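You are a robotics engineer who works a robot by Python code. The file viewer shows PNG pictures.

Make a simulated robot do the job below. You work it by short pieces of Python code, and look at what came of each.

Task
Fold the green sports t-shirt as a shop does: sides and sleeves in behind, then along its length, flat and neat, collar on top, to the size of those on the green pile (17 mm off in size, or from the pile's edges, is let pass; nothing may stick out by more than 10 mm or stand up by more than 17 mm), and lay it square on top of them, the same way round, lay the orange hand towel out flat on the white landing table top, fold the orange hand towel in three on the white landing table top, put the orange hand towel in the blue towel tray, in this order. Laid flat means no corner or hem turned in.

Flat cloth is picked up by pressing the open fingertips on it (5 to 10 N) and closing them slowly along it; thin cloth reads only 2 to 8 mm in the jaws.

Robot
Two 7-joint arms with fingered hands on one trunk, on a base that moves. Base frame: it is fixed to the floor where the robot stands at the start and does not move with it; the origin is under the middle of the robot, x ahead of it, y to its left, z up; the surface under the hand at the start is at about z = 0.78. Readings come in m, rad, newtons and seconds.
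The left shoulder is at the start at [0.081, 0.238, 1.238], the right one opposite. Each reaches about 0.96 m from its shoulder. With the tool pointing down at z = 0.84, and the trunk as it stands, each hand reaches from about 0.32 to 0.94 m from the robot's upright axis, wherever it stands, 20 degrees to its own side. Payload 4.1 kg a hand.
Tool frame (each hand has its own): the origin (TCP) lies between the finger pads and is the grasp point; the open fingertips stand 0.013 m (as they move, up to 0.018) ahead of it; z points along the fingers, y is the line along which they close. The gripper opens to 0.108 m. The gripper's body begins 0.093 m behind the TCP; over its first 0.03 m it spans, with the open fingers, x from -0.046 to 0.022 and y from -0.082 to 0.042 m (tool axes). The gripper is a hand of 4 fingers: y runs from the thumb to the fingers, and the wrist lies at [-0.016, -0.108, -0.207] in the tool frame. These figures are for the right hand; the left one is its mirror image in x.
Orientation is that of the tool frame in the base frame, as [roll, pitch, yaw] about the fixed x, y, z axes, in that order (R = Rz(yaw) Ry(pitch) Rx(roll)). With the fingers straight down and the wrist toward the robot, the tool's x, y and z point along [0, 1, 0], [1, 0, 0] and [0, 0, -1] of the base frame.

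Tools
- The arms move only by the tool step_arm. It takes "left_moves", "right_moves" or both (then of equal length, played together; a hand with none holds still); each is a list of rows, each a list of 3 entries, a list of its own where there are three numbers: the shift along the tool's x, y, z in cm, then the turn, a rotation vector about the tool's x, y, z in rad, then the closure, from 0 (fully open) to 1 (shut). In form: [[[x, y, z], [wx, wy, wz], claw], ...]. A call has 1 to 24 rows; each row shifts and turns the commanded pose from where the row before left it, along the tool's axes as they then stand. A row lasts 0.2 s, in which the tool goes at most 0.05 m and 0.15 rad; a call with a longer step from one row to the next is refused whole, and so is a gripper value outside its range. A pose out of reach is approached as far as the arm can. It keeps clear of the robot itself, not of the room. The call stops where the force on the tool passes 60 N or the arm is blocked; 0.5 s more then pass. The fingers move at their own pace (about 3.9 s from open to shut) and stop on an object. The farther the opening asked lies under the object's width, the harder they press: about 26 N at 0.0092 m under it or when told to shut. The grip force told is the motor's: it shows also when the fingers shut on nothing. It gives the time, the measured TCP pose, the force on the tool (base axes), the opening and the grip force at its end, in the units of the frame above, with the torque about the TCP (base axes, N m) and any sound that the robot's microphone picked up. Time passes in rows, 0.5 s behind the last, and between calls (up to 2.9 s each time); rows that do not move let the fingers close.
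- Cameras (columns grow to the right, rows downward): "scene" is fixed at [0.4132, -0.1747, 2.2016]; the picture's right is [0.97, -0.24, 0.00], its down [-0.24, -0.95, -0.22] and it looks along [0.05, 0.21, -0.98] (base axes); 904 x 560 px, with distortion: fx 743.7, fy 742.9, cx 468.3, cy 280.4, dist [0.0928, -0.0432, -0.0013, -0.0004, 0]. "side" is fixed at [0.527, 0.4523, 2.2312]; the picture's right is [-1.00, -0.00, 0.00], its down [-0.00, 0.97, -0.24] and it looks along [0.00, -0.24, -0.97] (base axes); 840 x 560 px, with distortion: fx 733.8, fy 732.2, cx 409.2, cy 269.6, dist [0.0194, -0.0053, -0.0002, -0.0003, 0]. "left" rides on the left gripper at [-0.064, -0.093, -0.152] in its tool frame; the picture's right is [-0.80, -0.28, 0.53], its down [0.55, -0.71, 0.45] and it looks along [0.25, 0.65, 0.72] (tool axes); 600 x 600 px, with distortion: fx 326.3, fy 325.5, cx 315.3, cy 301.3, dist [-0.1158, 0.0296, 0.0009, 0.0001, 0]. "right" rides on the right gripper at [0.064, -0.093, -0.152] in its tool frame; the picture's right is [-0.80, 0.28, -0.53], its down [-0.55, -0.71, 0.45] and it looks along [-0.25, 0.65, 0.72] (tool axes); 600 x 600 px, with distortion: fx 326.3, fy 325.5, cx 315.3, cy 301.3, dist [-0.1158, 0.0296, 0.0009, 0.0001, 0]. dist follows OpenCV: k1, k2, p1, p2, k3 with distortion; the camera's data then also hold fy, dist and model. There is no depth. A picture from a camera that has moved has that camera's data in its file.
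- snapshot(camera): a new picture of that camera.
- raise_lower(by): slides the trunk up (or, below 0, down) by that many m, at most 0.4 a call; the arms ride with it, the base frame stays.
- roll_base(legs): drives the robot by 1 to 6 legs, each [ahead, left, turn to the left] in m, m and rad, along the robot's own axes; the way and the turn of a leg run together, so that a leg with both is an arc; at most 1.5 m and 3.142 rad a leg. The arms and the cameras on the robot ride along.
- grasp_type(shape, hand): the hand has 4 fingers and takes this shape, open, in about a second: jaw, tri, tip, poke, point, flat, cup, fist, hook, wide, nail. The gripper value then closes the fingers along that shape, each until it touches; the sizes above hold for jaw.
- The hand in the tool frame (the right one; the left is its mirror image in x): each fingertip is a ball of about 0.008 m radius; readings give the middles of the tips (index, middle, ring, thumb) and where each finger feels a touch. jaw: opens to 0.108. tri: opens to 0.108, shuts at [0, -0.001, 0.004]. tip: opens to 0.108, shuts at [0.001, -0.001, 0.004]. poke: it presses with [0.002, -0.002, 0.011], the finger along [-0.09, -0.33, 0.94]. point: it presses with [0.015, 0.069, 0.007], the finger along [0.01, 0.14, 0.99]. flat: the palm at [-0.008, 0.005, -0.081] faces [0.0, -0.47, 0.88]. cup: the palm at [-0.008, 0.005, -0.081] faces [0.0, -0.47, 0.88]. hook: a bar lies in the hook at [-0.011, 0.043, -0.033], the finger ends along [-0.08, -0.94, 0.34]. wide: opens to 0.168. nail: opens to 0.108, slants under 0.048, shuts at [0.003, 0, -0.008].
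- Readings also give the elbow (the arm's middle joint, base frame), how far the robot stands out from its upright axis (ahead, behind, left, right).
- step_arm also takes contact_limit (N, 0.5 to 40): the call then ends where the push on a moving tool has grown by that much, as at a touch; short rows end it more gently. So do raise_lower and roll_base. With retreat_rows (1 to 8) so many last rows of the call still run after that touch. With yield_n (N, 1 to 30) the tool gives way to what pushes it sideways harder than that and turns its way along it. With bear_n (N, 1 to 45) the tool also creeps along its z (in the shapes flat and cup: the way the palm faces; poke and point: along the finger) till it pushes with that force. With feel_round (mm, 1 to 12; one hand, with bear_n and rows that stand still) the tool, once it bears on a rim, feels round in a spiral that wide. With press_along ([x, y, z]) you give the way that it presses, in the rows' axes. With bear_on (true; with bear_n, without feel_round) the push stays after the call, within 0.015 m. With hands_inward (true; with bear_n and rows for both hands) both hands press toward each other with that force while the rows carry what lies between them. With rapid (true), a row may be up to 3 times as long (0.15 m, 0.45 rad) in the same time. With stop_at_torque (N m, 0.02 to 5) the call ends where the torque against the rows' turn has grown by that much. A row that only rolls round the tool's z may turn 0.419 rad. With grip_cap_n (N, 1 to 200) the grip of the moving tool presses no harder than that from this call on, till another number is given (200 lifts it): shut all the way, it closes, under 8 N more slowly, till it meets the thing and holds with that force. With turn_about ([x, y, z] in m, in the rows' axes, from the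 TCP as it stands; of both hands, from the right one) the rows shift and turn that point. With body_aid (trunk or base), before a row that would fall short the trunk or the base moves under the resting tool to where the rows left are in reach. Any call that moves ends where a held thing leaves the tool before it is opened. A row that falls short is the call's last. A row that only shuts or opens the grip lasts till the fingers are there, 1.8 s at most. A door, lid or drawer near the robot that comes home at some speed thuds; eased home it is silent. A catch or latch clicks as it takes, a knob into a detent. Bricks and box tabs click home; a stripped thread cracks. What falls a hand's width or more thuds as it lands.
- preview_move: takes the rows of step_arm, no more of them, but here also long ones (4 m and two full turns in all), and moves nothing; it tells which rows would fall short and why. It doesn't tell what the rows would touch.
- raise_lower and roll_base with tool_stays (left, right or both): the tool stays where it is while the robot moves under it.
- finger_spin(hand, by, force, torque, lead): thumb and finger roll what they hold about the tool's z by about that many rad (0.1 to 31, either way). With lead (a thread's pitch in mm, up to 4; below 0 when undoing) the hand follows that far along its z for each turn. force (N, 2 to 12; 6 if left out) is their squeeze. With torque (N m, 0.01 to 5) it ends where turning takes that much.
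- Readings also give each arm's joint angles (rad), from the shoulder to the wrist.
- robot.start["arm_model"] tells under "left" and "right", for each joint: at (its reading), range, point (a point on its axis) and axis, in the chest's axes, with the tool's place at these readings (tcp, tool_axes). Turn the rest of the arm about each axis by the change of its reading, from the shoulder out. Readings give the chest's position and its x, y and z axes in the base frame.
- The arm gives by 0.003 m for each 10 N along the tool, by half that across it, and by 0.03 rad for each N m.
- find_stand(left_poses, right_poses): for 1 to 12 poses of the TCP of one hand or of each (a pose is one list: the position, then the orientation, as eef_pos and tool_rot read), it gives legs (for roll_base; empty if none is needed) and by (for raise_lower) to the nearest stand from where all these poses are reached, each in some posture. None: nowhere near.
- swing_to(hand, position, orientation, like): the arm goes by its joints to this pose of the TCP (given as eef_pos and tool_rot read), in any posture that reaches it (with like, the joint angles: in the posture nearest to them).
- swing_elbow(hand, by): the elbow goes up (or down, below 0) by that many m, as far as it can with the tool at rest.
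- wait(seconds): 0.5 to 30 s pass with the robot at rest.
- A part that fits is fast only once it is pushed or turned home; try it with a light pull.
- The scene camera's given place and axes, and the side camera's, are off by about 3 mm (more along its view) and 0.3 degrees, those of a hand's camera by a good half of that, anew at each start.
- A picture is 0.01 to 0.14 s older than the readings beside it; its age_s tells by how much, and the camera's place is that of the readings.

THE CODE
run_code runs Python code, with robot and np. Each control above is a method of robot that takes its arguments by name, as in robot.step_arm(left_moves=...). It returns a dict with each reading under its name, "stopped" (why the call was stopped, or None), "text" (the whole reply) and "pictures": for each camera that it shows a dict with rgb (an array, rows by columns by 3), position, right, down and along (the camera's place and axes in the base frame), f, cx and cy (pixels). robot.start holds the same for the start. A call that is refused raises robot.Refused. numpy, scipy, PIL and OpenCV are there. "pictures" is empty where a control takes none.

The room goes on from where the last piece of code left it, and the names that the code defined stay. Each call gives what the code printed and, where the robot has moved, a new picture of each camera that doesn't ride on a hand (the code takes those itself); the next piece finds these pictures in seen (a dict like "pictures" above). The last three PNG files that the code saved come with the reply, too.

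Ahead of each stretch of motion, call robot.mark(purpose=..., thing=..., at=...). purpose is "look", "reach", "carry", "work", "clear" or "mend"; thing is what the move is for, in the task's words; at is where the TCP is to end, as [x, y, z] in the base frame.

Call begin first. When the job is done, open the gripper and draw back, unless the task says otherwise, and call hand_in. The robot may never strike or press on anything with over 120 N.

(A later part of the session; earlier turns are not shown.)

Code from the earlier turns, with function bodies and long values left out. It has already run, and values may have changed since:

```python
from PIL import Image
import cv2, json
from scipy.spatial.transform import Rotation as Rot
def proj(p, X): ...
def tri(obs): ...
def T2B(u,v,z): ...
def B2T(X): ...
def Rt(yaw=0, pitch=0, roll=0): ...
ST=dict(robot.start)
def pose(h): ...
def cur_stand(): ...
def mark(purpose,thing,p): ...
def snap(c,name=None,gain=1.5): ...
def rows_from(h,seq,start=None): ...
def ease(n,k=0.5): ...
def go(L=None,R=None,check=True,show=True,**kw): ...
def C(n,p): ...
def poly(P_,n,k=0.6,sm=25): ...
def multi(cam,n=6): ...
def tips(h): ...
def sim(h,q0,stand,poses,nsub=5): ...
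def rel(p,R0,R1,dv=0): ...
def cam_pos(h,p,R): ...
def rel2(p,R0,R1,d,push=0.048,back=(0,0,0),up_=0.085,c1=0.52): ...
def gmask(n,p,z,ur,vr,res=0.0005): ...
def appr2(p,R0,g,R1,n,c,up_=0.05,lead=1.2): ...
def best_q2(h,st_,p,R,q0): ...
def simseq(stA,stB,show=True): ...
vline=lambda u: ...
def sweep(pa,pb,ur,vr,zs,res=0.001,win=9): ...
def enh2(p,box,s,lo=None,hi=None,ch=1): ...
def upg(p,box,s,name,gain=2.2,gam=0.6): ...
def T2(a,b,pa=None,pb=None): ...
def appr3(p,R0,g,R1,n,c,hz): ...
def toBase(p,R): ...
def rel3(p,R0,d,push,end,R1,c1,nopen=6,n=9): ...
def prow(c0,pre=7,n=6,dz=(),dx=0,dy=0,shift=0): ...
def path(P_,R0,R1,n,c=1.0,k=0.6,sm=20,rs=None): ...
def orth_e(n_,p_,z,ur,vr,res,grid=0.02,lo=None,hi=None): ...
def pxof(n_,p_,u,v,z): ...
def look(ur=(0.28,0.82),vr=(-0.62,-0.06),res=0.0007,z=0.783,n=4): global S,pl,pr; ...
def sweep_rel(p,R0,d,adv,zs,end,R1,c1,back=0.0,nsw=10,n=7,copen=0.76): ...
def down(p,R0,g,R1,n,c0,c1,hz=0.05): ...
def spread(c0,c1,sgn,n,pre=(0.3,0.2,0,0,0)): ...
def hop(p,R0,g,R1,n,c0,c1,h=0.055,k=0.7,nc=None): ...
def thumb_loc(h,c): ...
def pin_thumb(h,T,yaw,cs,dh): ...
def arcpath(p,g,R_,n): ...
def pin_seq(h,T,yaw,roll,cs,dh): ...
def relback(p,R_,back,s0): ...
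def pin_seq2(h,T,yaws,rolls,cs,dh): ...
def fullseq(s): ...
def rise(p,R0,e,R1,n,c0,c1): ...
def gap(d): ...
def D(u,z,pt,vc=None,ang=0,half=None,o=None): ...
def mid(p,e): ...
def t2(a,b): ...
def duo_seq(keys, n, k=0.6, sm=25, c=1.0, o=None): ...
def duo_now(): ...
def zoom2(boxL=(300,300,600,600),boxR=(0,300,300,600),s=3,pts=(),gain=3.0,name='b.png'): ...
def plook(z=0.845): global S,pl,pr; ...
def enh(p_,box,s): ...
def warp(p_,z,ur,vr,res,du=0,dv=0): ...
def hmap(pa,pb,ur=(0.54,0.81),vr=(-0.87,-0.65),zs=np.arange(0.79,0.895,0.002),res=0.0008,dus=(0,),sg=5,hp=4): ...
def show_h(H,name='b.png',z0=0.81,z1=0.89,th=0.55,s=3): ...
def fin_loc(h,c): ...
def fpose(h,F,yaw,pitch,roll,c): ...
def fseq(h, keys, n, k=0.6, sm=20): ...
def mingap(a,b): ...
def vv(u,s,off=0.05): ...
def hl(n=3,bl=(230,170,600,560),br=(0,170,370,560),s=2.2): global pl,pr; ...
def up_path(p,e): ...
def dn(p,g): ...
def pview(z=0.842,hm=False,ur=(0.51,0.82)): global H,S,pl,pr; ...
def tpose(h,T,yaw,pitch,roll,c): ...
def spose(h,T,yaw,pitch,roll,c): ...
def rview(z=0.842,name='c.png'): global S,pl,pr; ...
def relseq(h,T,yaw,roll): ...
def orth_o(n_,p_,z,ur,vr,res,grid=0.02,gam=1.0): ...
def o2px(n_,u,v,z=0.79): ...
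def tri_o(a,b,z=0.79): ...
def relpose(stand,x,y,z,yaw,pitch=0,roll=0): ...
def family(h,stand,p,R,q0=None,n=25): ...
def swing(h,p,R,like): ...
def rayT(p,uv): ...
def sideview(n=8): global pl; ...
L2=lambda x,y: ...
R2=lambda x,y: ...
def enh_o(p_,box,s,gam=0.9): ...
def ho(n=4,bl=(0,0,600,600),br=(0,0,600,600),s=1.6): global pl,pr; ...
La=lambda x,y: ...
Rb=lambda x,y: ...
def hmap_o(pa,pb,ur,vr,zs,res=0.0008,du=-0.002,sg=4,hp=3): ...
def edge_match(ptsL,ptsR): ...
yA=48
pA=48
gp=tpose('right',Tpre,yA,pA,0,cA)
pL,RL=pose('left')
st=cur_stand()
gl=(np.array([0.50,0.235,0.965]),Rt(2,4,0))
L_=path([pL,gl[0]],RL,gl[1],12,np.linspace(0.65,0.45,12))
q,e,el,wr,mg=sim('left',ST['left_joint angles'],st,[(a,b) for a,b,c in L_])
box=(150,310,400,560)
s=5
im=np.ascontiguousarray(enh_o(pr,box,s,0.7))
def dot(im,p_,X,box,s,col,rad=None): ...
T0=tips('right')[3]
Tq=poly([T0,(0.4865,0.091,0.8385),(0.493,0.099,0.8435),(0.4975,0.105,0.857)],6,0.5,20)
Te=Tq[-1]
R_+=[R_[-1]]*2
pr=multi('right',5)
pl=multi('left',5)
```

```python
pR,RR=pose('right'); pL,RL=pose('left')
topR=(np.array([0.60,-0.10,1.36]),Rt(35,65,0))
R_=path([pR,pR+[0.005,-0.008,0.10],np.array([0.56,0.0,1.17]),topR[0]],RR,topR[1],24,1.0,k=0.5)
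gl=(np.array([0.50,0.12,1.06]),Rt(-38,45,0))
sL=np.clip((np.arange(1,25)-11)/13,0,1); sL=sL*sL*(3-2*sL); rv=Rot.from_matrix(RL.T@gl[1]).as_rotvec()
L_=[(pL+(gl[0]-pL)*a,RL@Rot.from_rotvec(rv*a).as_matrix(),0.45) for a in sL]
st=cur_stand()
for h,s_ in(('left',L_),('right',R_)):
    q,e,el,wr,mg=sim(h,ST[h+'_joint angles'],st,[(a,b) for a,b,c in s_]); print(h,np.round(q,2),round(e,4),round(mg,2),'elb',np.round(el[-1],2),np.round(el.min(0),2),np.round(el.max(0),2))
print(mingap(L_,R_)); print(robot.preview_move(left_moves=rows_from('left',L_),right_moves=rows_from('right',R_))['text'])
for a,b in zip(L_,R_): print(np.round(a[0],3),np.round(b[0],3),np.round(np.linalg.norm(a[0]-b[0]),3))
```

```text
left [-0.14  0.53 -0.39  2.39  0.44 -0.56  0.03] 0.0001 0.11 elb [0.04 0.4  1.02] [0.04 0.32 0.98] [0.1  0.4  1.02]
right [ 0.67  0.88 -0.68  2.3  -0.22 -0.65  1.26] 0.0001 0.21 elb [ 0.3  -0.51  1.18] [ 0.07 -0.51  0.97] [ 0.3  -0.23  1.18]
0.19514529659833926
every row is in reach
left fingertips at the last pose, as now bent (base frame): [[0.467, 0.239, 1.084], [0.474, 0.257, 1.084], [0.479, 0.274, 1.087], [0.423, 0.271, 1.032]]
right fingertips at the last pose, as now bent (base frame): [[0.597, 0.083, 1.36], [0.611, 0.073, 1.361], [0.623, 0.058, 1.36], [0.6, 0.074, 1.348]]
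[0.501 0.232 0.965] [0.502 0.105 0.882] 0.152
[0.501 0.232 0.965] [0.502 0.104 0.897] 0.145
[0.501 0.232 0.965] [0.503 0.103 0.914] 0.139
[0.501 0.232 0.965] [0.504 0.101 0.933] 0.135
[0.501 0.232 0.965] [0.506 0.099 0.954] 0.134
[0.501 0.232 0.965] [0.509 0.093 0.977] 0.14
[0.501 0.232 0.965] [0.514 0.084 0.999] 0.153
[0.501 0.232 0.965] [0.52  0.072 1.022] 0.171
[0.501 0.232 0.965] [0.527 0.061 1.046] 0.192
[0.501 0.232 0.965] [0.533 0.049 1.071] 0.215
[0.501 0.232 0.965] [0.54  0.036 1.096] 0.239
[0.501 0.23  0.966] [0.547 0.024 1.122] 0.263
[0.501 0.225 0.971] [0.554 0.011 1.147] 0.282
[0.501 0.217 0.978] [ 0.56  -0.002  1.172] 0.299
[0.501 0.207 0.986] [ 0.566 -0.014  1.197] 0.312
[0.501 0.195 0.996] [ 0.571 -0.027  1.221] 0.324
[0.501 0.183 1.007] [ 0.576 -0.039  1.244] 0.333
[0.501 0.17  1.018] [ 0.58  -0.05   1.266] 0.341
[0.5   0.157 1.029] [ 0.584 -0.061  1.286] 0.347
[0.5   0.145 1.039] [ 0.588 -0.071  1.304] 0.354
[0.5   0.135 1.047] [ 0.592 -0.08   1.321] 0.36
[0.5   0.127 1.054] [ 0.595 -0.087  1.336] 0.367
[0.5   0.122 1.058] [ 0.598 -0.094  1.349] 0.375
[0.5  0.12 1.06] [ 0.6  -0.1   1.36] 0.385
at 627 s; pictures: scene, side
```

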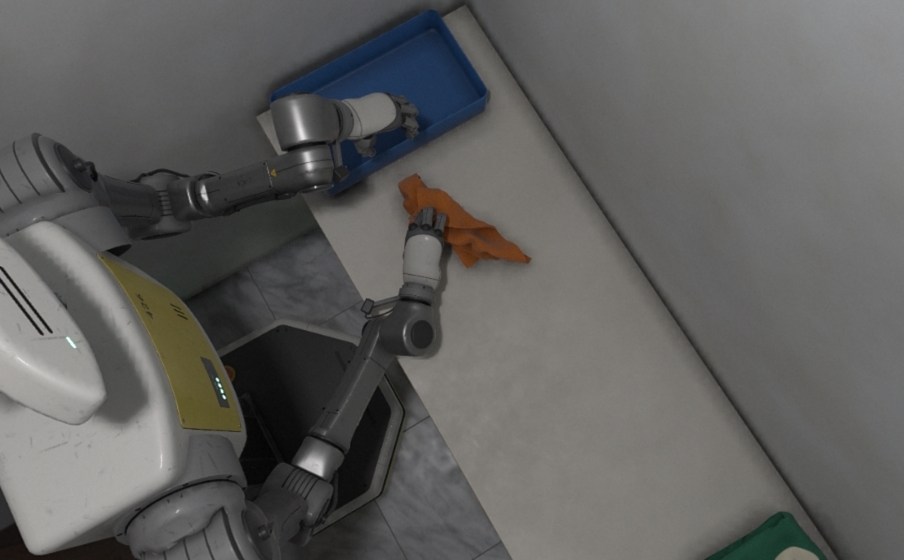

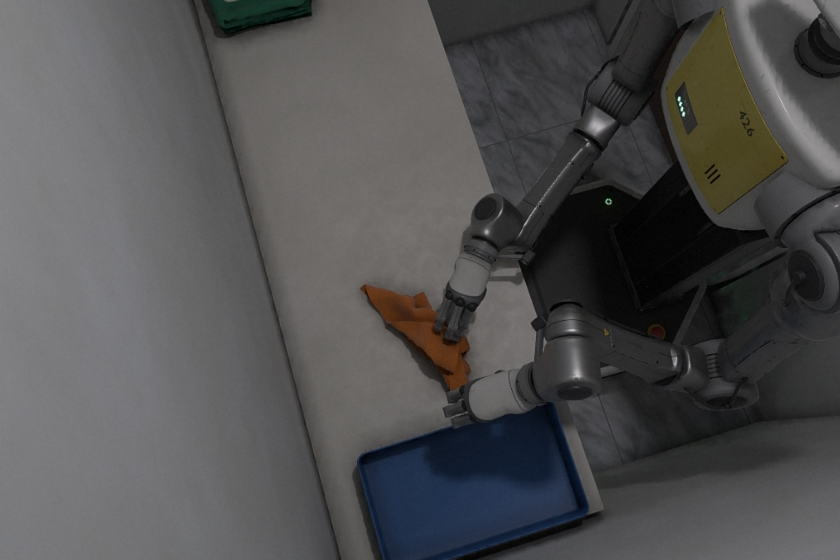

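```python
R1=R_[:12]
mark('carry','orange hand towel',R1[-1][0])
R1=path([pR,pR+[0.005,-0.008,0.10],np.array([0.545,0.03,1.12])],RR,R_[11][1],14,1.0,k=0.5)
r=go(R=R1)
ho(s=1.5)
```

```text
left p [0.5012 0.2318 0.9649] yaw 2.0 z [ 0.07  0.01 -1.  ] F [-1.4 -2.  -0.5] w 0.0584 gf 0.1 elb [0.1  0.31 0.99] q [ 0.01  0.27 -0.3   2.25 -0.03 -1.52  0.44]
right p [0.544 0.029 1.12 ] yaw 42.2 z [ 0.64  0.56 -0.52] F [-0.9 -2.  -2.9] w 0.0 gf 26.5 elb [ 0.19 -0.39  1.03] q [ 0.3   0.44 -0.87  2.01 -0.68 -0.36  1.13]
t 630.1 base [-0.012 -0.016] hd -0.5 chest z 1.3596 out [0.59, 0.29, 0.4, 0.45]
{"right joints allow a turn about the tool's z of": [0.873, -4.189]}
at 631 s; pictures: scene, side, a.png
```

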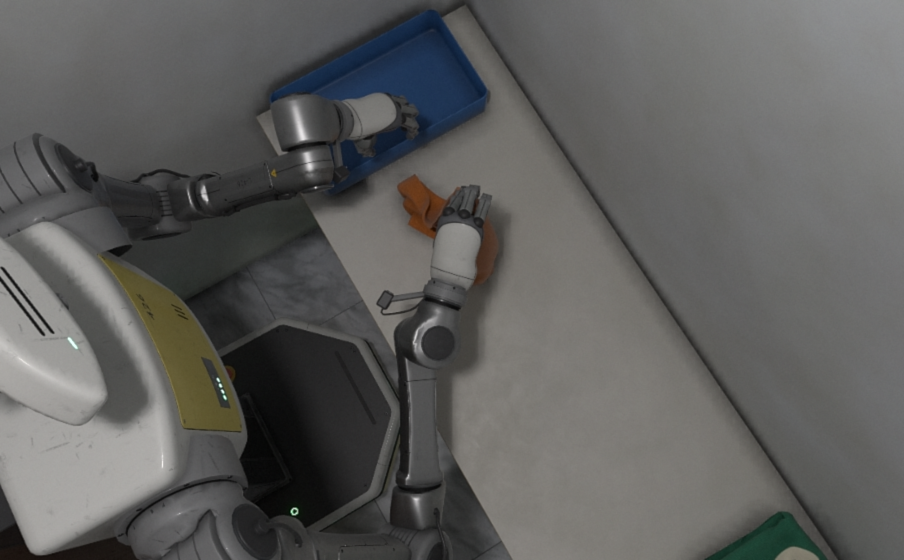

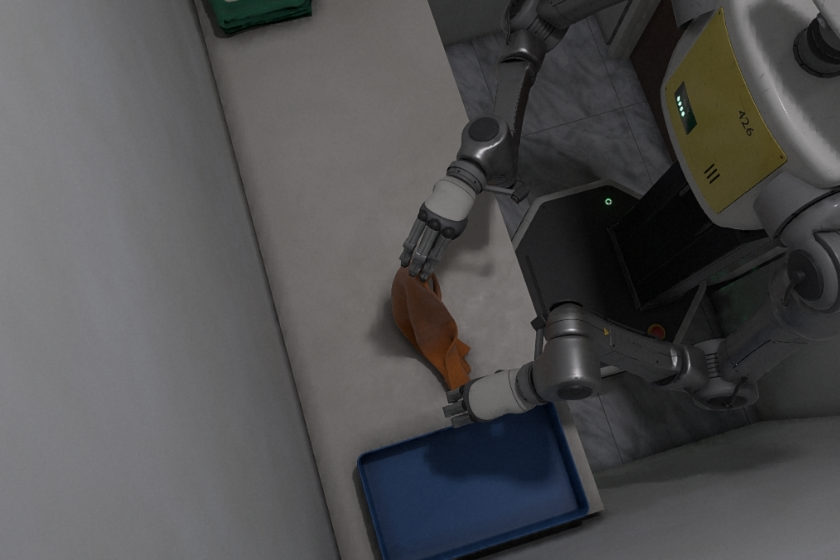

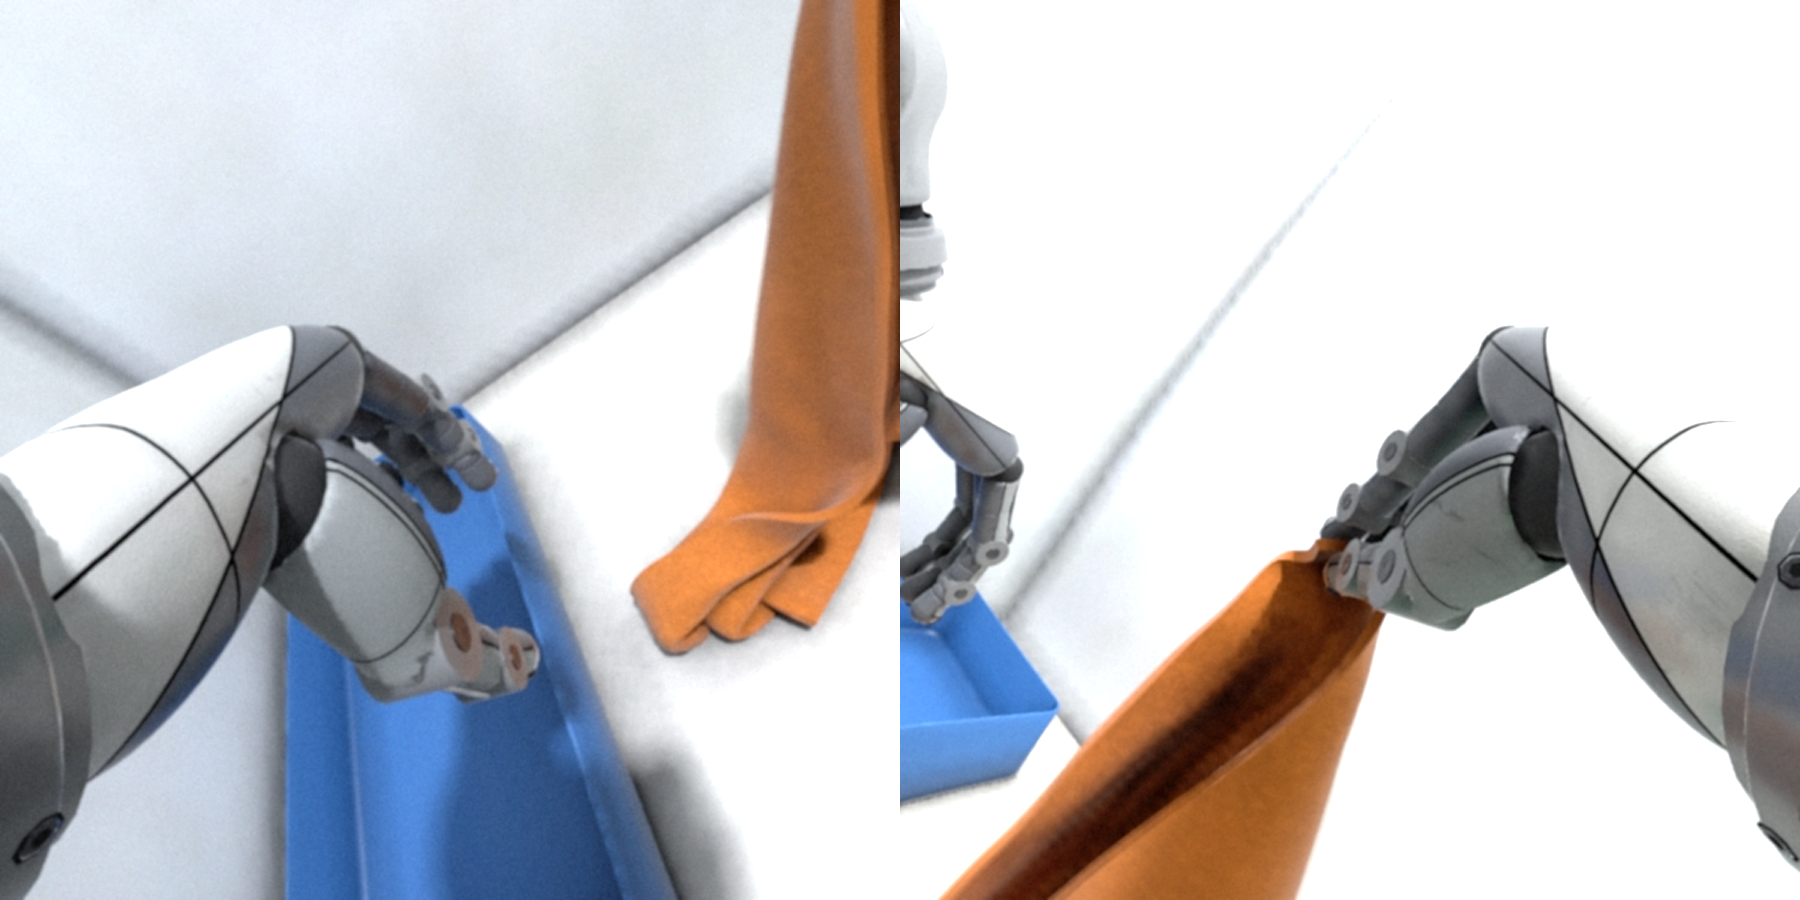

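```python
pR,RR=pose('right'); pL,RL=pose('left')
topR=(np.array([0.61,-0.12,1.39]),Rt(35,65,0))
n=16
R_=path([pR,np.array([0.575,-0.03,1.26]),topR[0]],RR,topR[1],n,1.0,k=0.5)
gl=(np.array([0.52,0.10,1.02]),Rt(-30,38,0))
sL=np.clip((np.arange(1,n+1)-4)/(n-4),0,1); sL=sL*sL*(3-2*sL); rv=Rot.from_matrix(RL.T@gl[1]).as_rotvec()
L_=[(pL+(gl[0]-pL)*a,RL@Rot.from_rotvec(rv*a).as_matrix(),0.45) for a in sL]
st=cur_stand()
for h,s_ in(('left',L_),('right',R_)):
    q,e,el,wr,mg=sim(h,ST[h+'_joint angles'],st,[(a,b) for a,b,c in s_]); print(h,np.round(q,2),round(e,4),round(mg,2),'elb',np.round(el[-1],2),np.round(el.min(0),2),np.round(el.max(0),2))
    if h=='left': assert el[:,1].max()<0.37
mark('carry','orange hand towel',topR[0])
r=go(L=L_,R=R_)
ho(s=1.5)
```

```text
left [-0.1   0.36 -0.47  2.29  0.14 -0.72  0.16] 0.0001 0.19 elb [0.05 0.34 0.99] [0.05 0.31 0.98] [0.1  0.34 0.99]
right [ 0.71  0.95 -0.63  2.29 -0.11 -0.63  1.25] 0.0 0.22 elb [ 0.3  -0.53  1.21] [ 0.2  -0.53  1.02] [ 0.3  -0.39  1.21]
left p [0.5192 0.1004 1.0202] yaw -29.8 z [ 0.54 -0.31 -0.79] F [-2.4 -1.4 -2.3] w 0.0584 gf 0.0 elb [0.05 0.34 1.  ] q [-0.1   0.36 -0.47  2.28  0.13 -0.7   0.16]
right p [ 0.6091 -0.1205  1.3903] yaw 35.0 z [ 0.74  0.52 -0.42] F [-0.9 -1.5 -2.4] w 0.0 gf 26.2 elb [ 0.29 -0.53  1.21] q [ 0.71  0.94 -0.63  2.28 -0.13 -0.62  1.25]
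t 635.2 base [-0.012 -0.016] hd -0.5 chest z 1.3607 out [0.65, 0.29, 0.44, 0.59]
{"left joints allow a turn about the tool's z of": [5.411, -0.524], "right joints allow a turn about the tool's z of": [1.571, -5.236]}
at 636 s; pictures: scene, side, a.png
```

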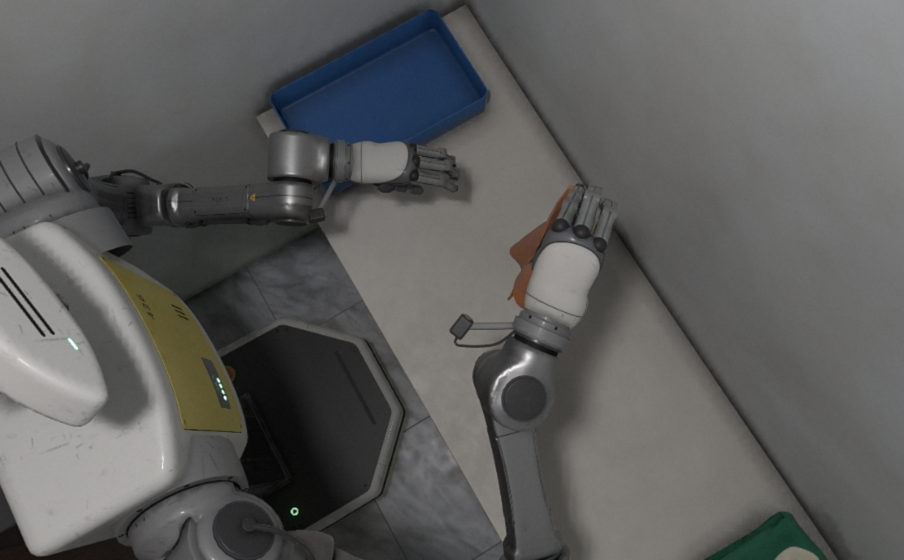

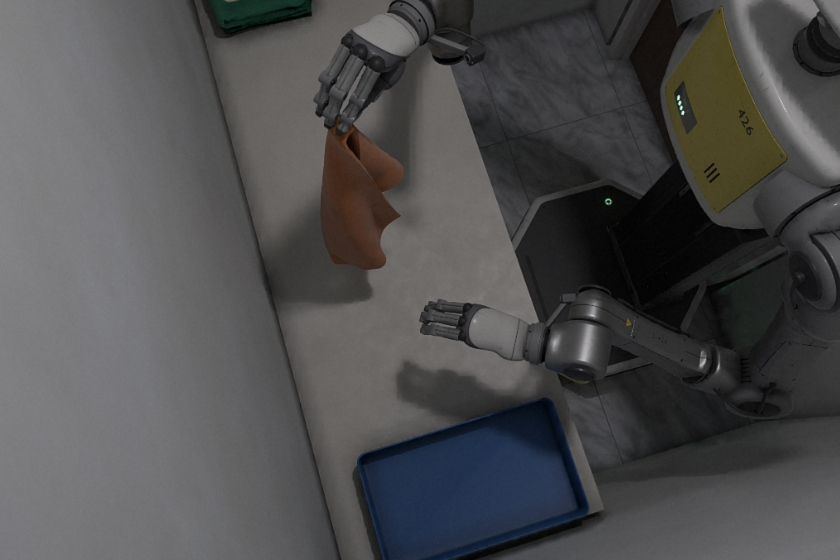

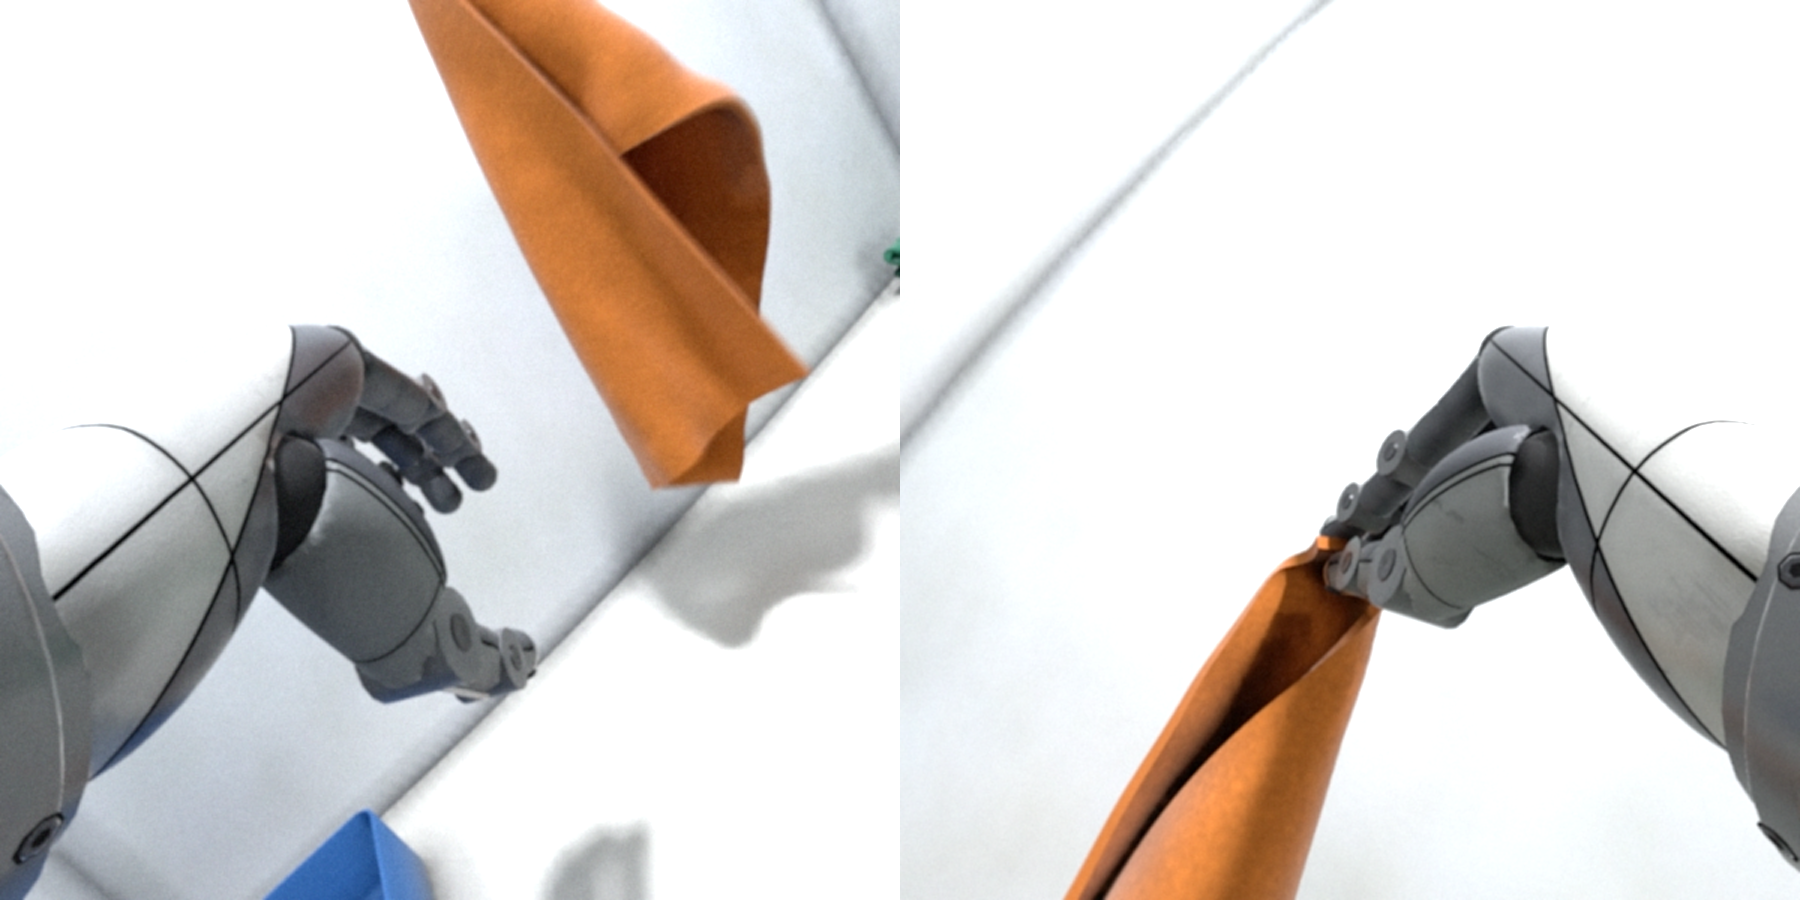

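```python
S={n_:snap(n_) for n_ in('scene','side')}; pl=snap('left'); time_=ST['time']
pl2=snap('left'); pl3=multi('left',4)
S={n_:multi(n_,3) for n_ in('scene','side')}; pl=multi('left',3)
Image.fromarray(np.hstack([enh_o(pl,(260,0,560,340),2.6),enh_o(S['side'],(300,110,420,280),5.2),enh_o(S['scene'],(490,170,610,340),5.2)])).save('a.png')
print(np.abs(pl2['rgb'].astype(float)-pl['rgb']).mean())
```

```text
4.654092287558124
at 640 s; pictures: none, as the robot has not moved
```

```python
import os,itertools
_cnt=itertools.count(1)
def save(im): 
    nm='p%03d.png'%next(_cnt); Image.fromarray(np.ascontiguousarray(im)).save(nm); return nm
S={n_:multi(n_,3) for n_ in('scene','side')}; pl=multi('left',3)
print(save(np.hstack([enh_o(pl,(260,0,560,340),2.6),enh_o(S['side'],(300,110,420,280),5.2),enh_o(S['scene'],(490,170,610,340),5.2)])))
```

```text
p001.png
at 641 s; pictures: none, as the robot has not moved
```

```python
def save(im):
    im=np.ascontiguousarray(im); assert max(im.shape[:2])<=1990, im.shape
    nm='p%03d.png'%next(_cnt); Image.fromarray(im).save(nm); return nm
print(save(np.hstack([enh_o(pl,(260,0,560,340),2.5),enh_o(S['side'],(300,110,420,280),5),enh_o(S['scene'],(490,170,610,340),5)])))
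```

```text
p002.png
at 641 s; pictures: p002.png
```

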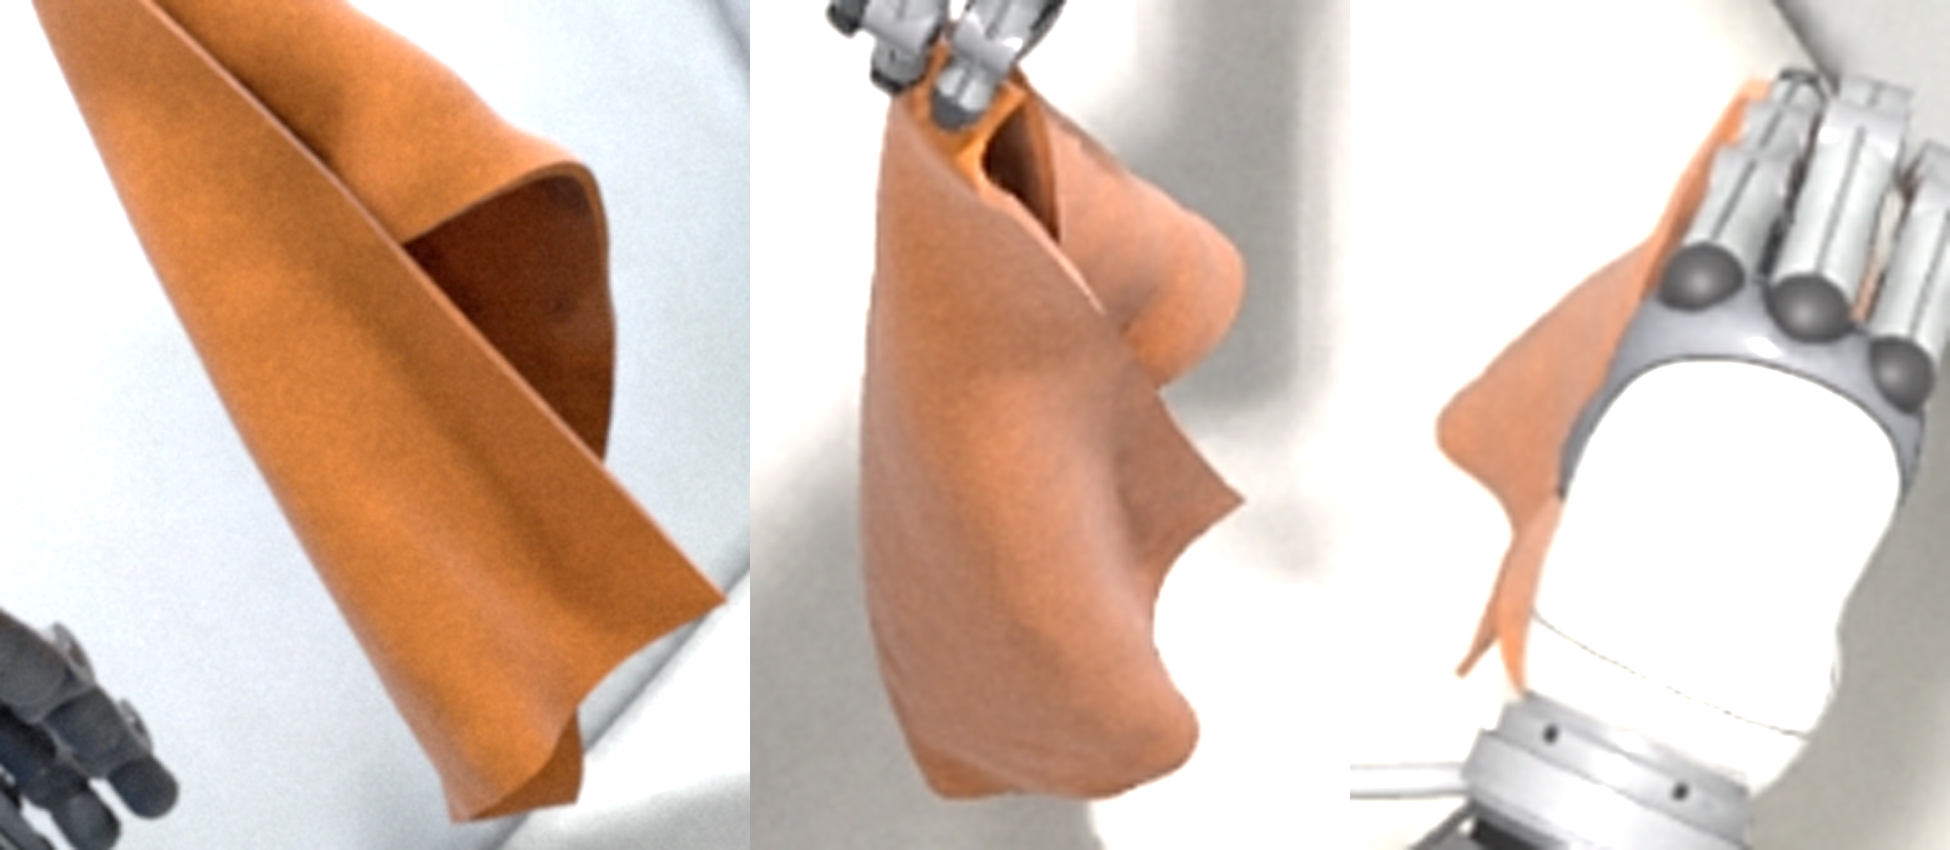

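```python
Lq=lambda x,y:((x+0.5)/2.5+260-0.5,(y+0.5)/2.5-0.5); Sd=lambda x,y:((x-750+0.5)/5+300-0.5,(y+0.5)/5+110-0.5); Sc=lambda x,y:((x-1350+0.5)/5+490-0.5,(y+0.5)/5+170-0.5)
cs,cd=C('scene',S['scene']),C('side',S['side'])
def triX(obs): 
    X,res=tri(obs); return np.round(B2T(X),4),res
print('corner',triX([(pl,Lq(726,600)),(cd,Sd(1246,500)),(cs,Sc(1458,676))]))
print('corner fixed',triX([(cd,Sd(1246,500)),(cs,Sc(1458,676))]))
print('corner l+side',triX([(pl,Lq(726,600)),(cd,Sd(1246,500))]))
print('bottom',triX([(pl,Lq(578,802)),(cd,Sd(935,795))]))
def curve_match(pa,A,pb,B):
    B=np.array(B,float); t=np.linspace(0,len(B)-1,300); Q=np.stack([np.interp(t,np.arange(len(B)),B[:,i]) for i in range(2)],1); out=[]
    for a in A:
        best=min((np.abs(np.array(tri([(pa,a),(pb,b)])[1])).sum(),tuple(b)) for b in Q)
        out.append(np.r_[triX([(pa,a),(pb,best[1])])[0],best[0]])
    return np.array(out)
print(curve_match(pl,[Lq(*p) for p in ((726,600),(680,548),(620,478),(520,368),(410,250))],cd,[Sd(*p) for p in ((1260,515),(1246,500),(1200,450),(1160,392),(1105,310),(1050,235))]))
print(curve_match(pl,[Lq(*p) for p in ((690,620),(650,643),(610,672),(578,705),(550,760))],cd,[Sd(*p) for p in ((1246,500),(1200,535),(1165,575),(1152,625),(1165,670),(1195,720))]))
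print(tips('right'))
```

```text
corner (array([ 0.5339, -0.1288,  0.9573]), [array([-0.2,  0.4]), array([-0.3, -0.4]), array([-0.4, -0.1])])
corner fixed (array([ 0.5341, -0.1288,  0.9556]), [array([-0.4, -0.1]), array([-0.4,  0. ])])
corner l+side (array([ 0.5333, -0.1281,  0.9578]), [array([-0.3,  0.3]), array([ 0.1, -0.2])])
bottom (array([ 0.6604, -0.099 ,  0.865 ]), [array([-15.6,  13.2]), array([  3.6, -12.4])])
[[ 0.5345 -0.1301  0.9571  0.    ]
 [ 0.5394 -0.1286  0.9814  0.    ]
 [ 0.5472 -0.1296  1.0129  0.    ]
 [ 0.5553 -0.1251  1.0648  0.    ]
 [ 0.5639 -0.1211  1.1207  0.1   ]]
[[ 0.546  -0.1234  0.9553  0.    ]
 [ 0.5602 -0.1164  0.9525  0.1   ]
 [ 0.573  -0.1046  0.9492  0.    ]
 [ 0.5789 -0.0882  0.9461  0.1   ]
 [ 0.5738 -0.0589  0.9418  0.    ]]
[[ 0.60687211 -0.11106767  1.39025629]
 [ 0.61882317 -0.12418726  1.39163413]
 [ 0.62557725 -0.14142698  1.38969898]
 [ 0.60810692 -0.12034204  1.37891736]]
at 641 s; pictures: none, as the robot has not moved
```

```python
def Rhs(h,a=0,tw=0):
    h=np.radians(h); a=np.radians(a); z=np.array([np.cos(h)*np.cos(a),np.sin(h)*np.cos(a),np.sin(a)]); y=np.array([-np.sin(h),np.cos(h),0]); x=np.cross(y,z)
    return np.stack([x,y,z],1)@Rot.from_euler('z',np.radians(tw)).as_matrix()
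E_=np.array([0.534,-0.129,0.957]); dE=np.array([0.90,0.44,0])
cE=0.66; RE=Rhs(-4,5)
Tg=np.array([0.563,-0.131,0.975]); Tp=Tg-0.055*dE
pg=Tg-RE@thumb_loc('left',cE); pp=Tp-RE@thumb_loc('left',cE); print(pg,pp)
pL,RL=pose('left'); n=16
L_=path([pL,np.array([0.49,0.0,1.0]),pp+[-0.015,0.02,0.003],pp],RL,RE,n,np.minimum(cE,np.linspace(0.47,0.75,n)),rs=np.clip(ease(n,0.4)*1.05,0,1))
print(np.degrees(np.linalg.norm(Rot.from_matrix(RL.T@RE).as_rotvec())))
q,e,el,wr,mg=sim('left',ST['left_joint angles'],st,[(a,b) for a,b,c in L_]+[(pg,RE)]); print(np.round(q,2),round(e,4),round(mg,2),'elb',np.round(el[-1],2),np.round(el.min(0),2),np.round(el.max(0),2))
print(robot.preview_move(left_moves=rows_from('left',L_))['text'])
for p,R,c in L_: print(np.round(p,3),np.round(p+R@thumb_loc('left',c),3),np.round(p+R@fin_loc('left',c),3),np.round(cam_pos('left',p,R),3))
o,d=rayT(pl,Lq(578,802)); print([np.round(o+d*(z-o[2])/d[2],3) for z in (0.84,0.85,0.86,0.87)])
```

```text
[ 0.56219296 -0.10468961  0.97649557] [ 0.51269296 -0.12888961  0.97649557]
114.22040335877219
[ 0.19 -0.34 -0.81  1.28  1.42  1.49 -0.02] 0.0002 0.03 elb [0.14 0.07 1.01] [-0.07  0.06  0.98] [0.14 0.34 1.03]
left hand would fall short: row 12, 13, 14, 15, 16 (row 12: joint 7 at its end (1 is at the shoulder); short by 0.019 m and 0.157 rad; the last pose is in reach with the trunk moved by -0.6 m; with body_aid the robot looks for a place from which the rows are in reach)
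left fingertips at the last pose, as now bent (base frame): [[0.523, 0.06, 0.987], [0.524, 0.06, 0.968], [0.522, 0.06, 0.949], [0.539, -0.013, 0.974]]
[0.517 0.093 1.019] [0.495 0.107 0.993] [0.549 0.089 1.039] [0.339 0.118 1.077]
[0.514 0.084 1.017] [0.493 0.093 0.99 ] [0.546 0.083 1.037] [0.334 0.104 1.07 ]
[0.511 0.072 1.014] [0.49  0.077 0.988] [0.541 0.075 1.034] [0.328 0.087 1.062]
[0.507 0.058 1.012] [0.487 0.058 0.985] [0.535 0.065 1.031] [0.322 0.066 1.054]
[0.502 0.041 1.008] [0.483 0.038 0.982] [0.529 0.053 1.026] [0.317 0.042 1.046]
[0.497 0.024 1.005] [0.48  0.016 0.98 ] [0.522 0.04  1.021] [0.311 0.015 1.039]
[0.492 0.005 1.001] [ 0.477 -0.007  0.978] [0.514 0.025 1.015] [ 0.306 -0.014  1.033]
[ 0.491 -0.014  0.997] [ 0.478 -0.031  0.976] [0.511 0.008 1.008] [ 0.306 -0.044  1.027]
[ 0.492 -0.034  0.994] [ 0.482 -0.054  0.975] [ 0.51  -0.01   1.001] [ 0.31  -0.074  1.024]
[ 0.494 -0.053  0.99 ] [ 0.486 -0.075  0.975] [ 0.509 -0.028  0.994] [ 0.314 -0.103  1.022]
[ 0.495 -0.072  0.987] [ 0.489 -0.095  0.975] [ 0.508 -0.046  0.987] [ 0.318 -0.13   1.021]
[ 0.496 -0.088  0.983] [ 0.493 -0.113  0.975] [ 0.507 -0.062  0.981] [ 0.323 -0.155  1.021]
[ 0.498 -0.103  0.981] [ 0.496 -0.129  0.975] [ 0.507 -0.077  0.975] [ 0.328 -0.176  1.023]
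[ 0.503 -0.115  0.979] [ 0.502 -0.141  0.975] [ 0.51  -0.088  0.971] [ 0.337 -0.193  1.025]
[ 0.508 -0.123  0.977] [ 0.509 -0.149  0.976] [ 0.515 -0.097  0.968] [ 0.345 -0.205  1.028]
[ 0.513 -0.129  0.976] [ 0.514 -0.155  0.975] [ 0.519 -0.103  0.967] [ 0.35  -0.211  1.027]
[array([ 0.691, -0.155,  0.84 ]), array([ 0.676, -0.143,  0.85 ]), array([ 0.662, -0.131,  0.86 ]), array([ 0.647, -0.12 ,  0.87 ])]
at 641 s; pictures: scene, side
```

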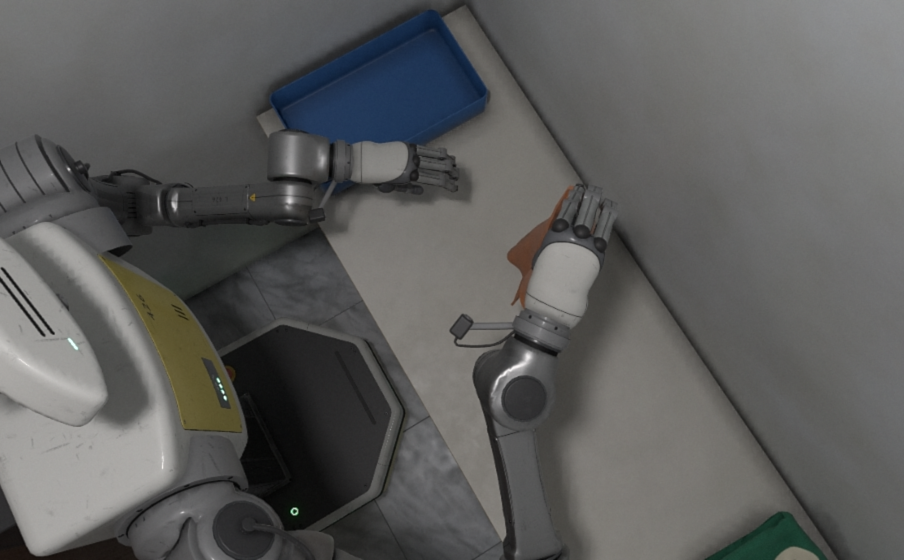

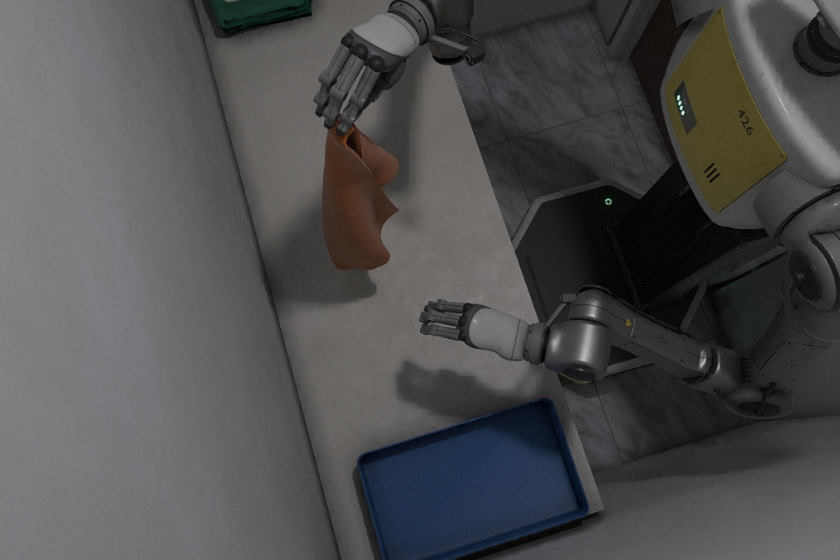

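```python
def pvw(L=None,R=None):
    a={}
    if L is not None: a['left_moves']=rows_from('left',L)
    if R is not None: a['right_moves']=rows_from('right',R)
    return robot.preview_move(**a)['text'].split('\n')[0][:260]
for h_,a_,tw in ((-4,5,20),(-4,5,-20),(-4,5,30),(-4,5,-30),(-12,5,20),(-12,5,-20),(-12,15,-15),(-12,15,15),(-20,10,0)):
    RE=Rhs(h_,a_,tw); pg=Tg-RE@thumb_loc('left',cE); pp=Tp-RE@thumb_loc('left',cE)
    L_=path([pL,np.array([0.49,0.0,1.0]),pp+[-0.015,0.02,0.003],pp,pg],RL,RE,20,cE,rs=np.clip(ease(20,0.4)*1.2,0,1))
    q,e,el,wr,mg=sim('left',ST['left_joint angles'],st,[(a,b) for a,b,c in L_])
    print(h_,a_,tw,'y',np.round(RE[:,1],2),np.round(q,2),round(mg,2),np.round(el.max(0),2),pvw(L=L_))
```

```text
-4 5 20 y [0.04 0.94 0.34] [ 0.19 -0.35 -0.81  1.18  1.19  1.49 -0.2 ] 0.03 [0.14 0.34 1.03] left hand would fall short: row 14, 15, 16, 17, 18 (row 14: joint 7 at its end (1 is at the shoulder); short by 0.006 m and 0.035 rad; the last pose is in reach with the trunk moved by -0.2 m; with body_aid the robot looks for a place from which the rows are i
-4 5 -20 y [ 0.1   0.94 -0.34] [ 0.15 -0.34 -0.77  1.4   1.6   1.42  0.14] 0.03 [0.13 0.34 1.03] left hand would fall short: row 12, 13, 14, 15, 16, 17, 18, 19, 20 (row 12: joint 7 at its end (1 is at the shoulder); short by 0.021 m and 0.175 rad; another posture of the arm reaches the last pose; with body_aid the robot looks for a place from which the ro
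-4 5 30 y [0.02 0.87 0.5 ] [ 0.18 -0.35 -0.8   1.15  1.08  1.48 -0.29] 0.03 [0.14 0.34 1.03] left hand would fall short: row 15, 16, 17, 18, 19, 20 (row 15: joint 7 at its end (1 is at the shoulder); short by 0.007 m and 0.052 rad; the last pose is in reach with the trunk moved by -0.15 m; with body_aid the robot looks for a place from which the rows 
-4 5 -30 y [ 0.1   0.86 -0.5 ] [ 0.12 -0.35 -0.74  1.45  1.69  1.36  0.21] 0.03 [0.13 0.34 1.03] left hand would fall short: row 11, 12, 13, 14, 15, 16, 17, 18, 19, 20 (row 11: joint 7 at its end (1 is at the shoulder); short by 0.007 m and 0.07 rad; another posture of the arm reaches the last pose; with body_aid the robot looks for a place from which the
-12 5 20 y [0.17 0.93 0.34] [ 0.06 -0.35 -0.73  1.3   1.06  1.23 -0.14] 0.03 [0.11 0.34 1.03] left hand would fall short: row 14, 15, 16, 17, 18, 19 (row 14: joint 7 at its end (1 is at the shoulder); short by 0.008 m and 0.052 rad; the last pose is in reach with the trunk moved by -0.05 m; with body_aid the robot looks for a place from which the rows 
-12 5 -20 y [ 0.22  0.91 -0.34] [ 0.01 -0.36 -0.69  1.51  1.54  1.12  0.07] 0.03 [0.09 0.34 1.03] left hand would fall short: row 12, 13, 14, 15, 16, 17, 18, 19, 20 (row 12: joint 7 at its end (1 is at the shoulder); short by 0.015 m and 0.14 rad; another posture of the arm reaches the last pose; with body_aid the robot looks for a place from which the row
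-12 15 -15 y [ 0.27  0.93 -0.25] [ 0.07 -0.35 -0.72  1.34  1.32  1.19  0.33] 0.03 [0.11 0.34 1.03] left hand would fall short: row 11, 12, 13, 14, 15, 16, 17, 18, 19, 20 (row 11: joint 7 at its end (1 is at the shoulder); short by 0.02 m and 0.175 rad; another posture of the arm reaches the last pose; with body_aid the robot looks for a place from which the
-12 15 15 y [0.14 0.96 0.25] [ 0.16 -0.35 -0.76  1.12  1.05  1.39  0.13] 0.03 [0.14 0.34 1.02] left hand would fall short: row 12, 13, 14, 15, 16, 17, 18, 19 (row 12: joint 7 at its end (1 is at the shoulder); short by 0.006 m and 0.035 rad; the last pose is in reach with the trunk moved by -0.05 m; with body_aid the robot looks for a place from which t
-20 10 0 y [0.34 0.94 0.  ] [-0.03 -0.36 -0.65  1.41  1.14  0.97  0.14] 0.03 [0.08 0.34 1.03] left hand would fall short: row 12, 13, 14, 15, 16, 18 (row 12: joint 7 at its end (1 is at the shoulder); short by 0.017 m and 0.122 rad; another posture of the arm reaches the last pose; with body_aid the robot looks for a place from which the rows are in re
at 641 s; pictures: scene, side
```

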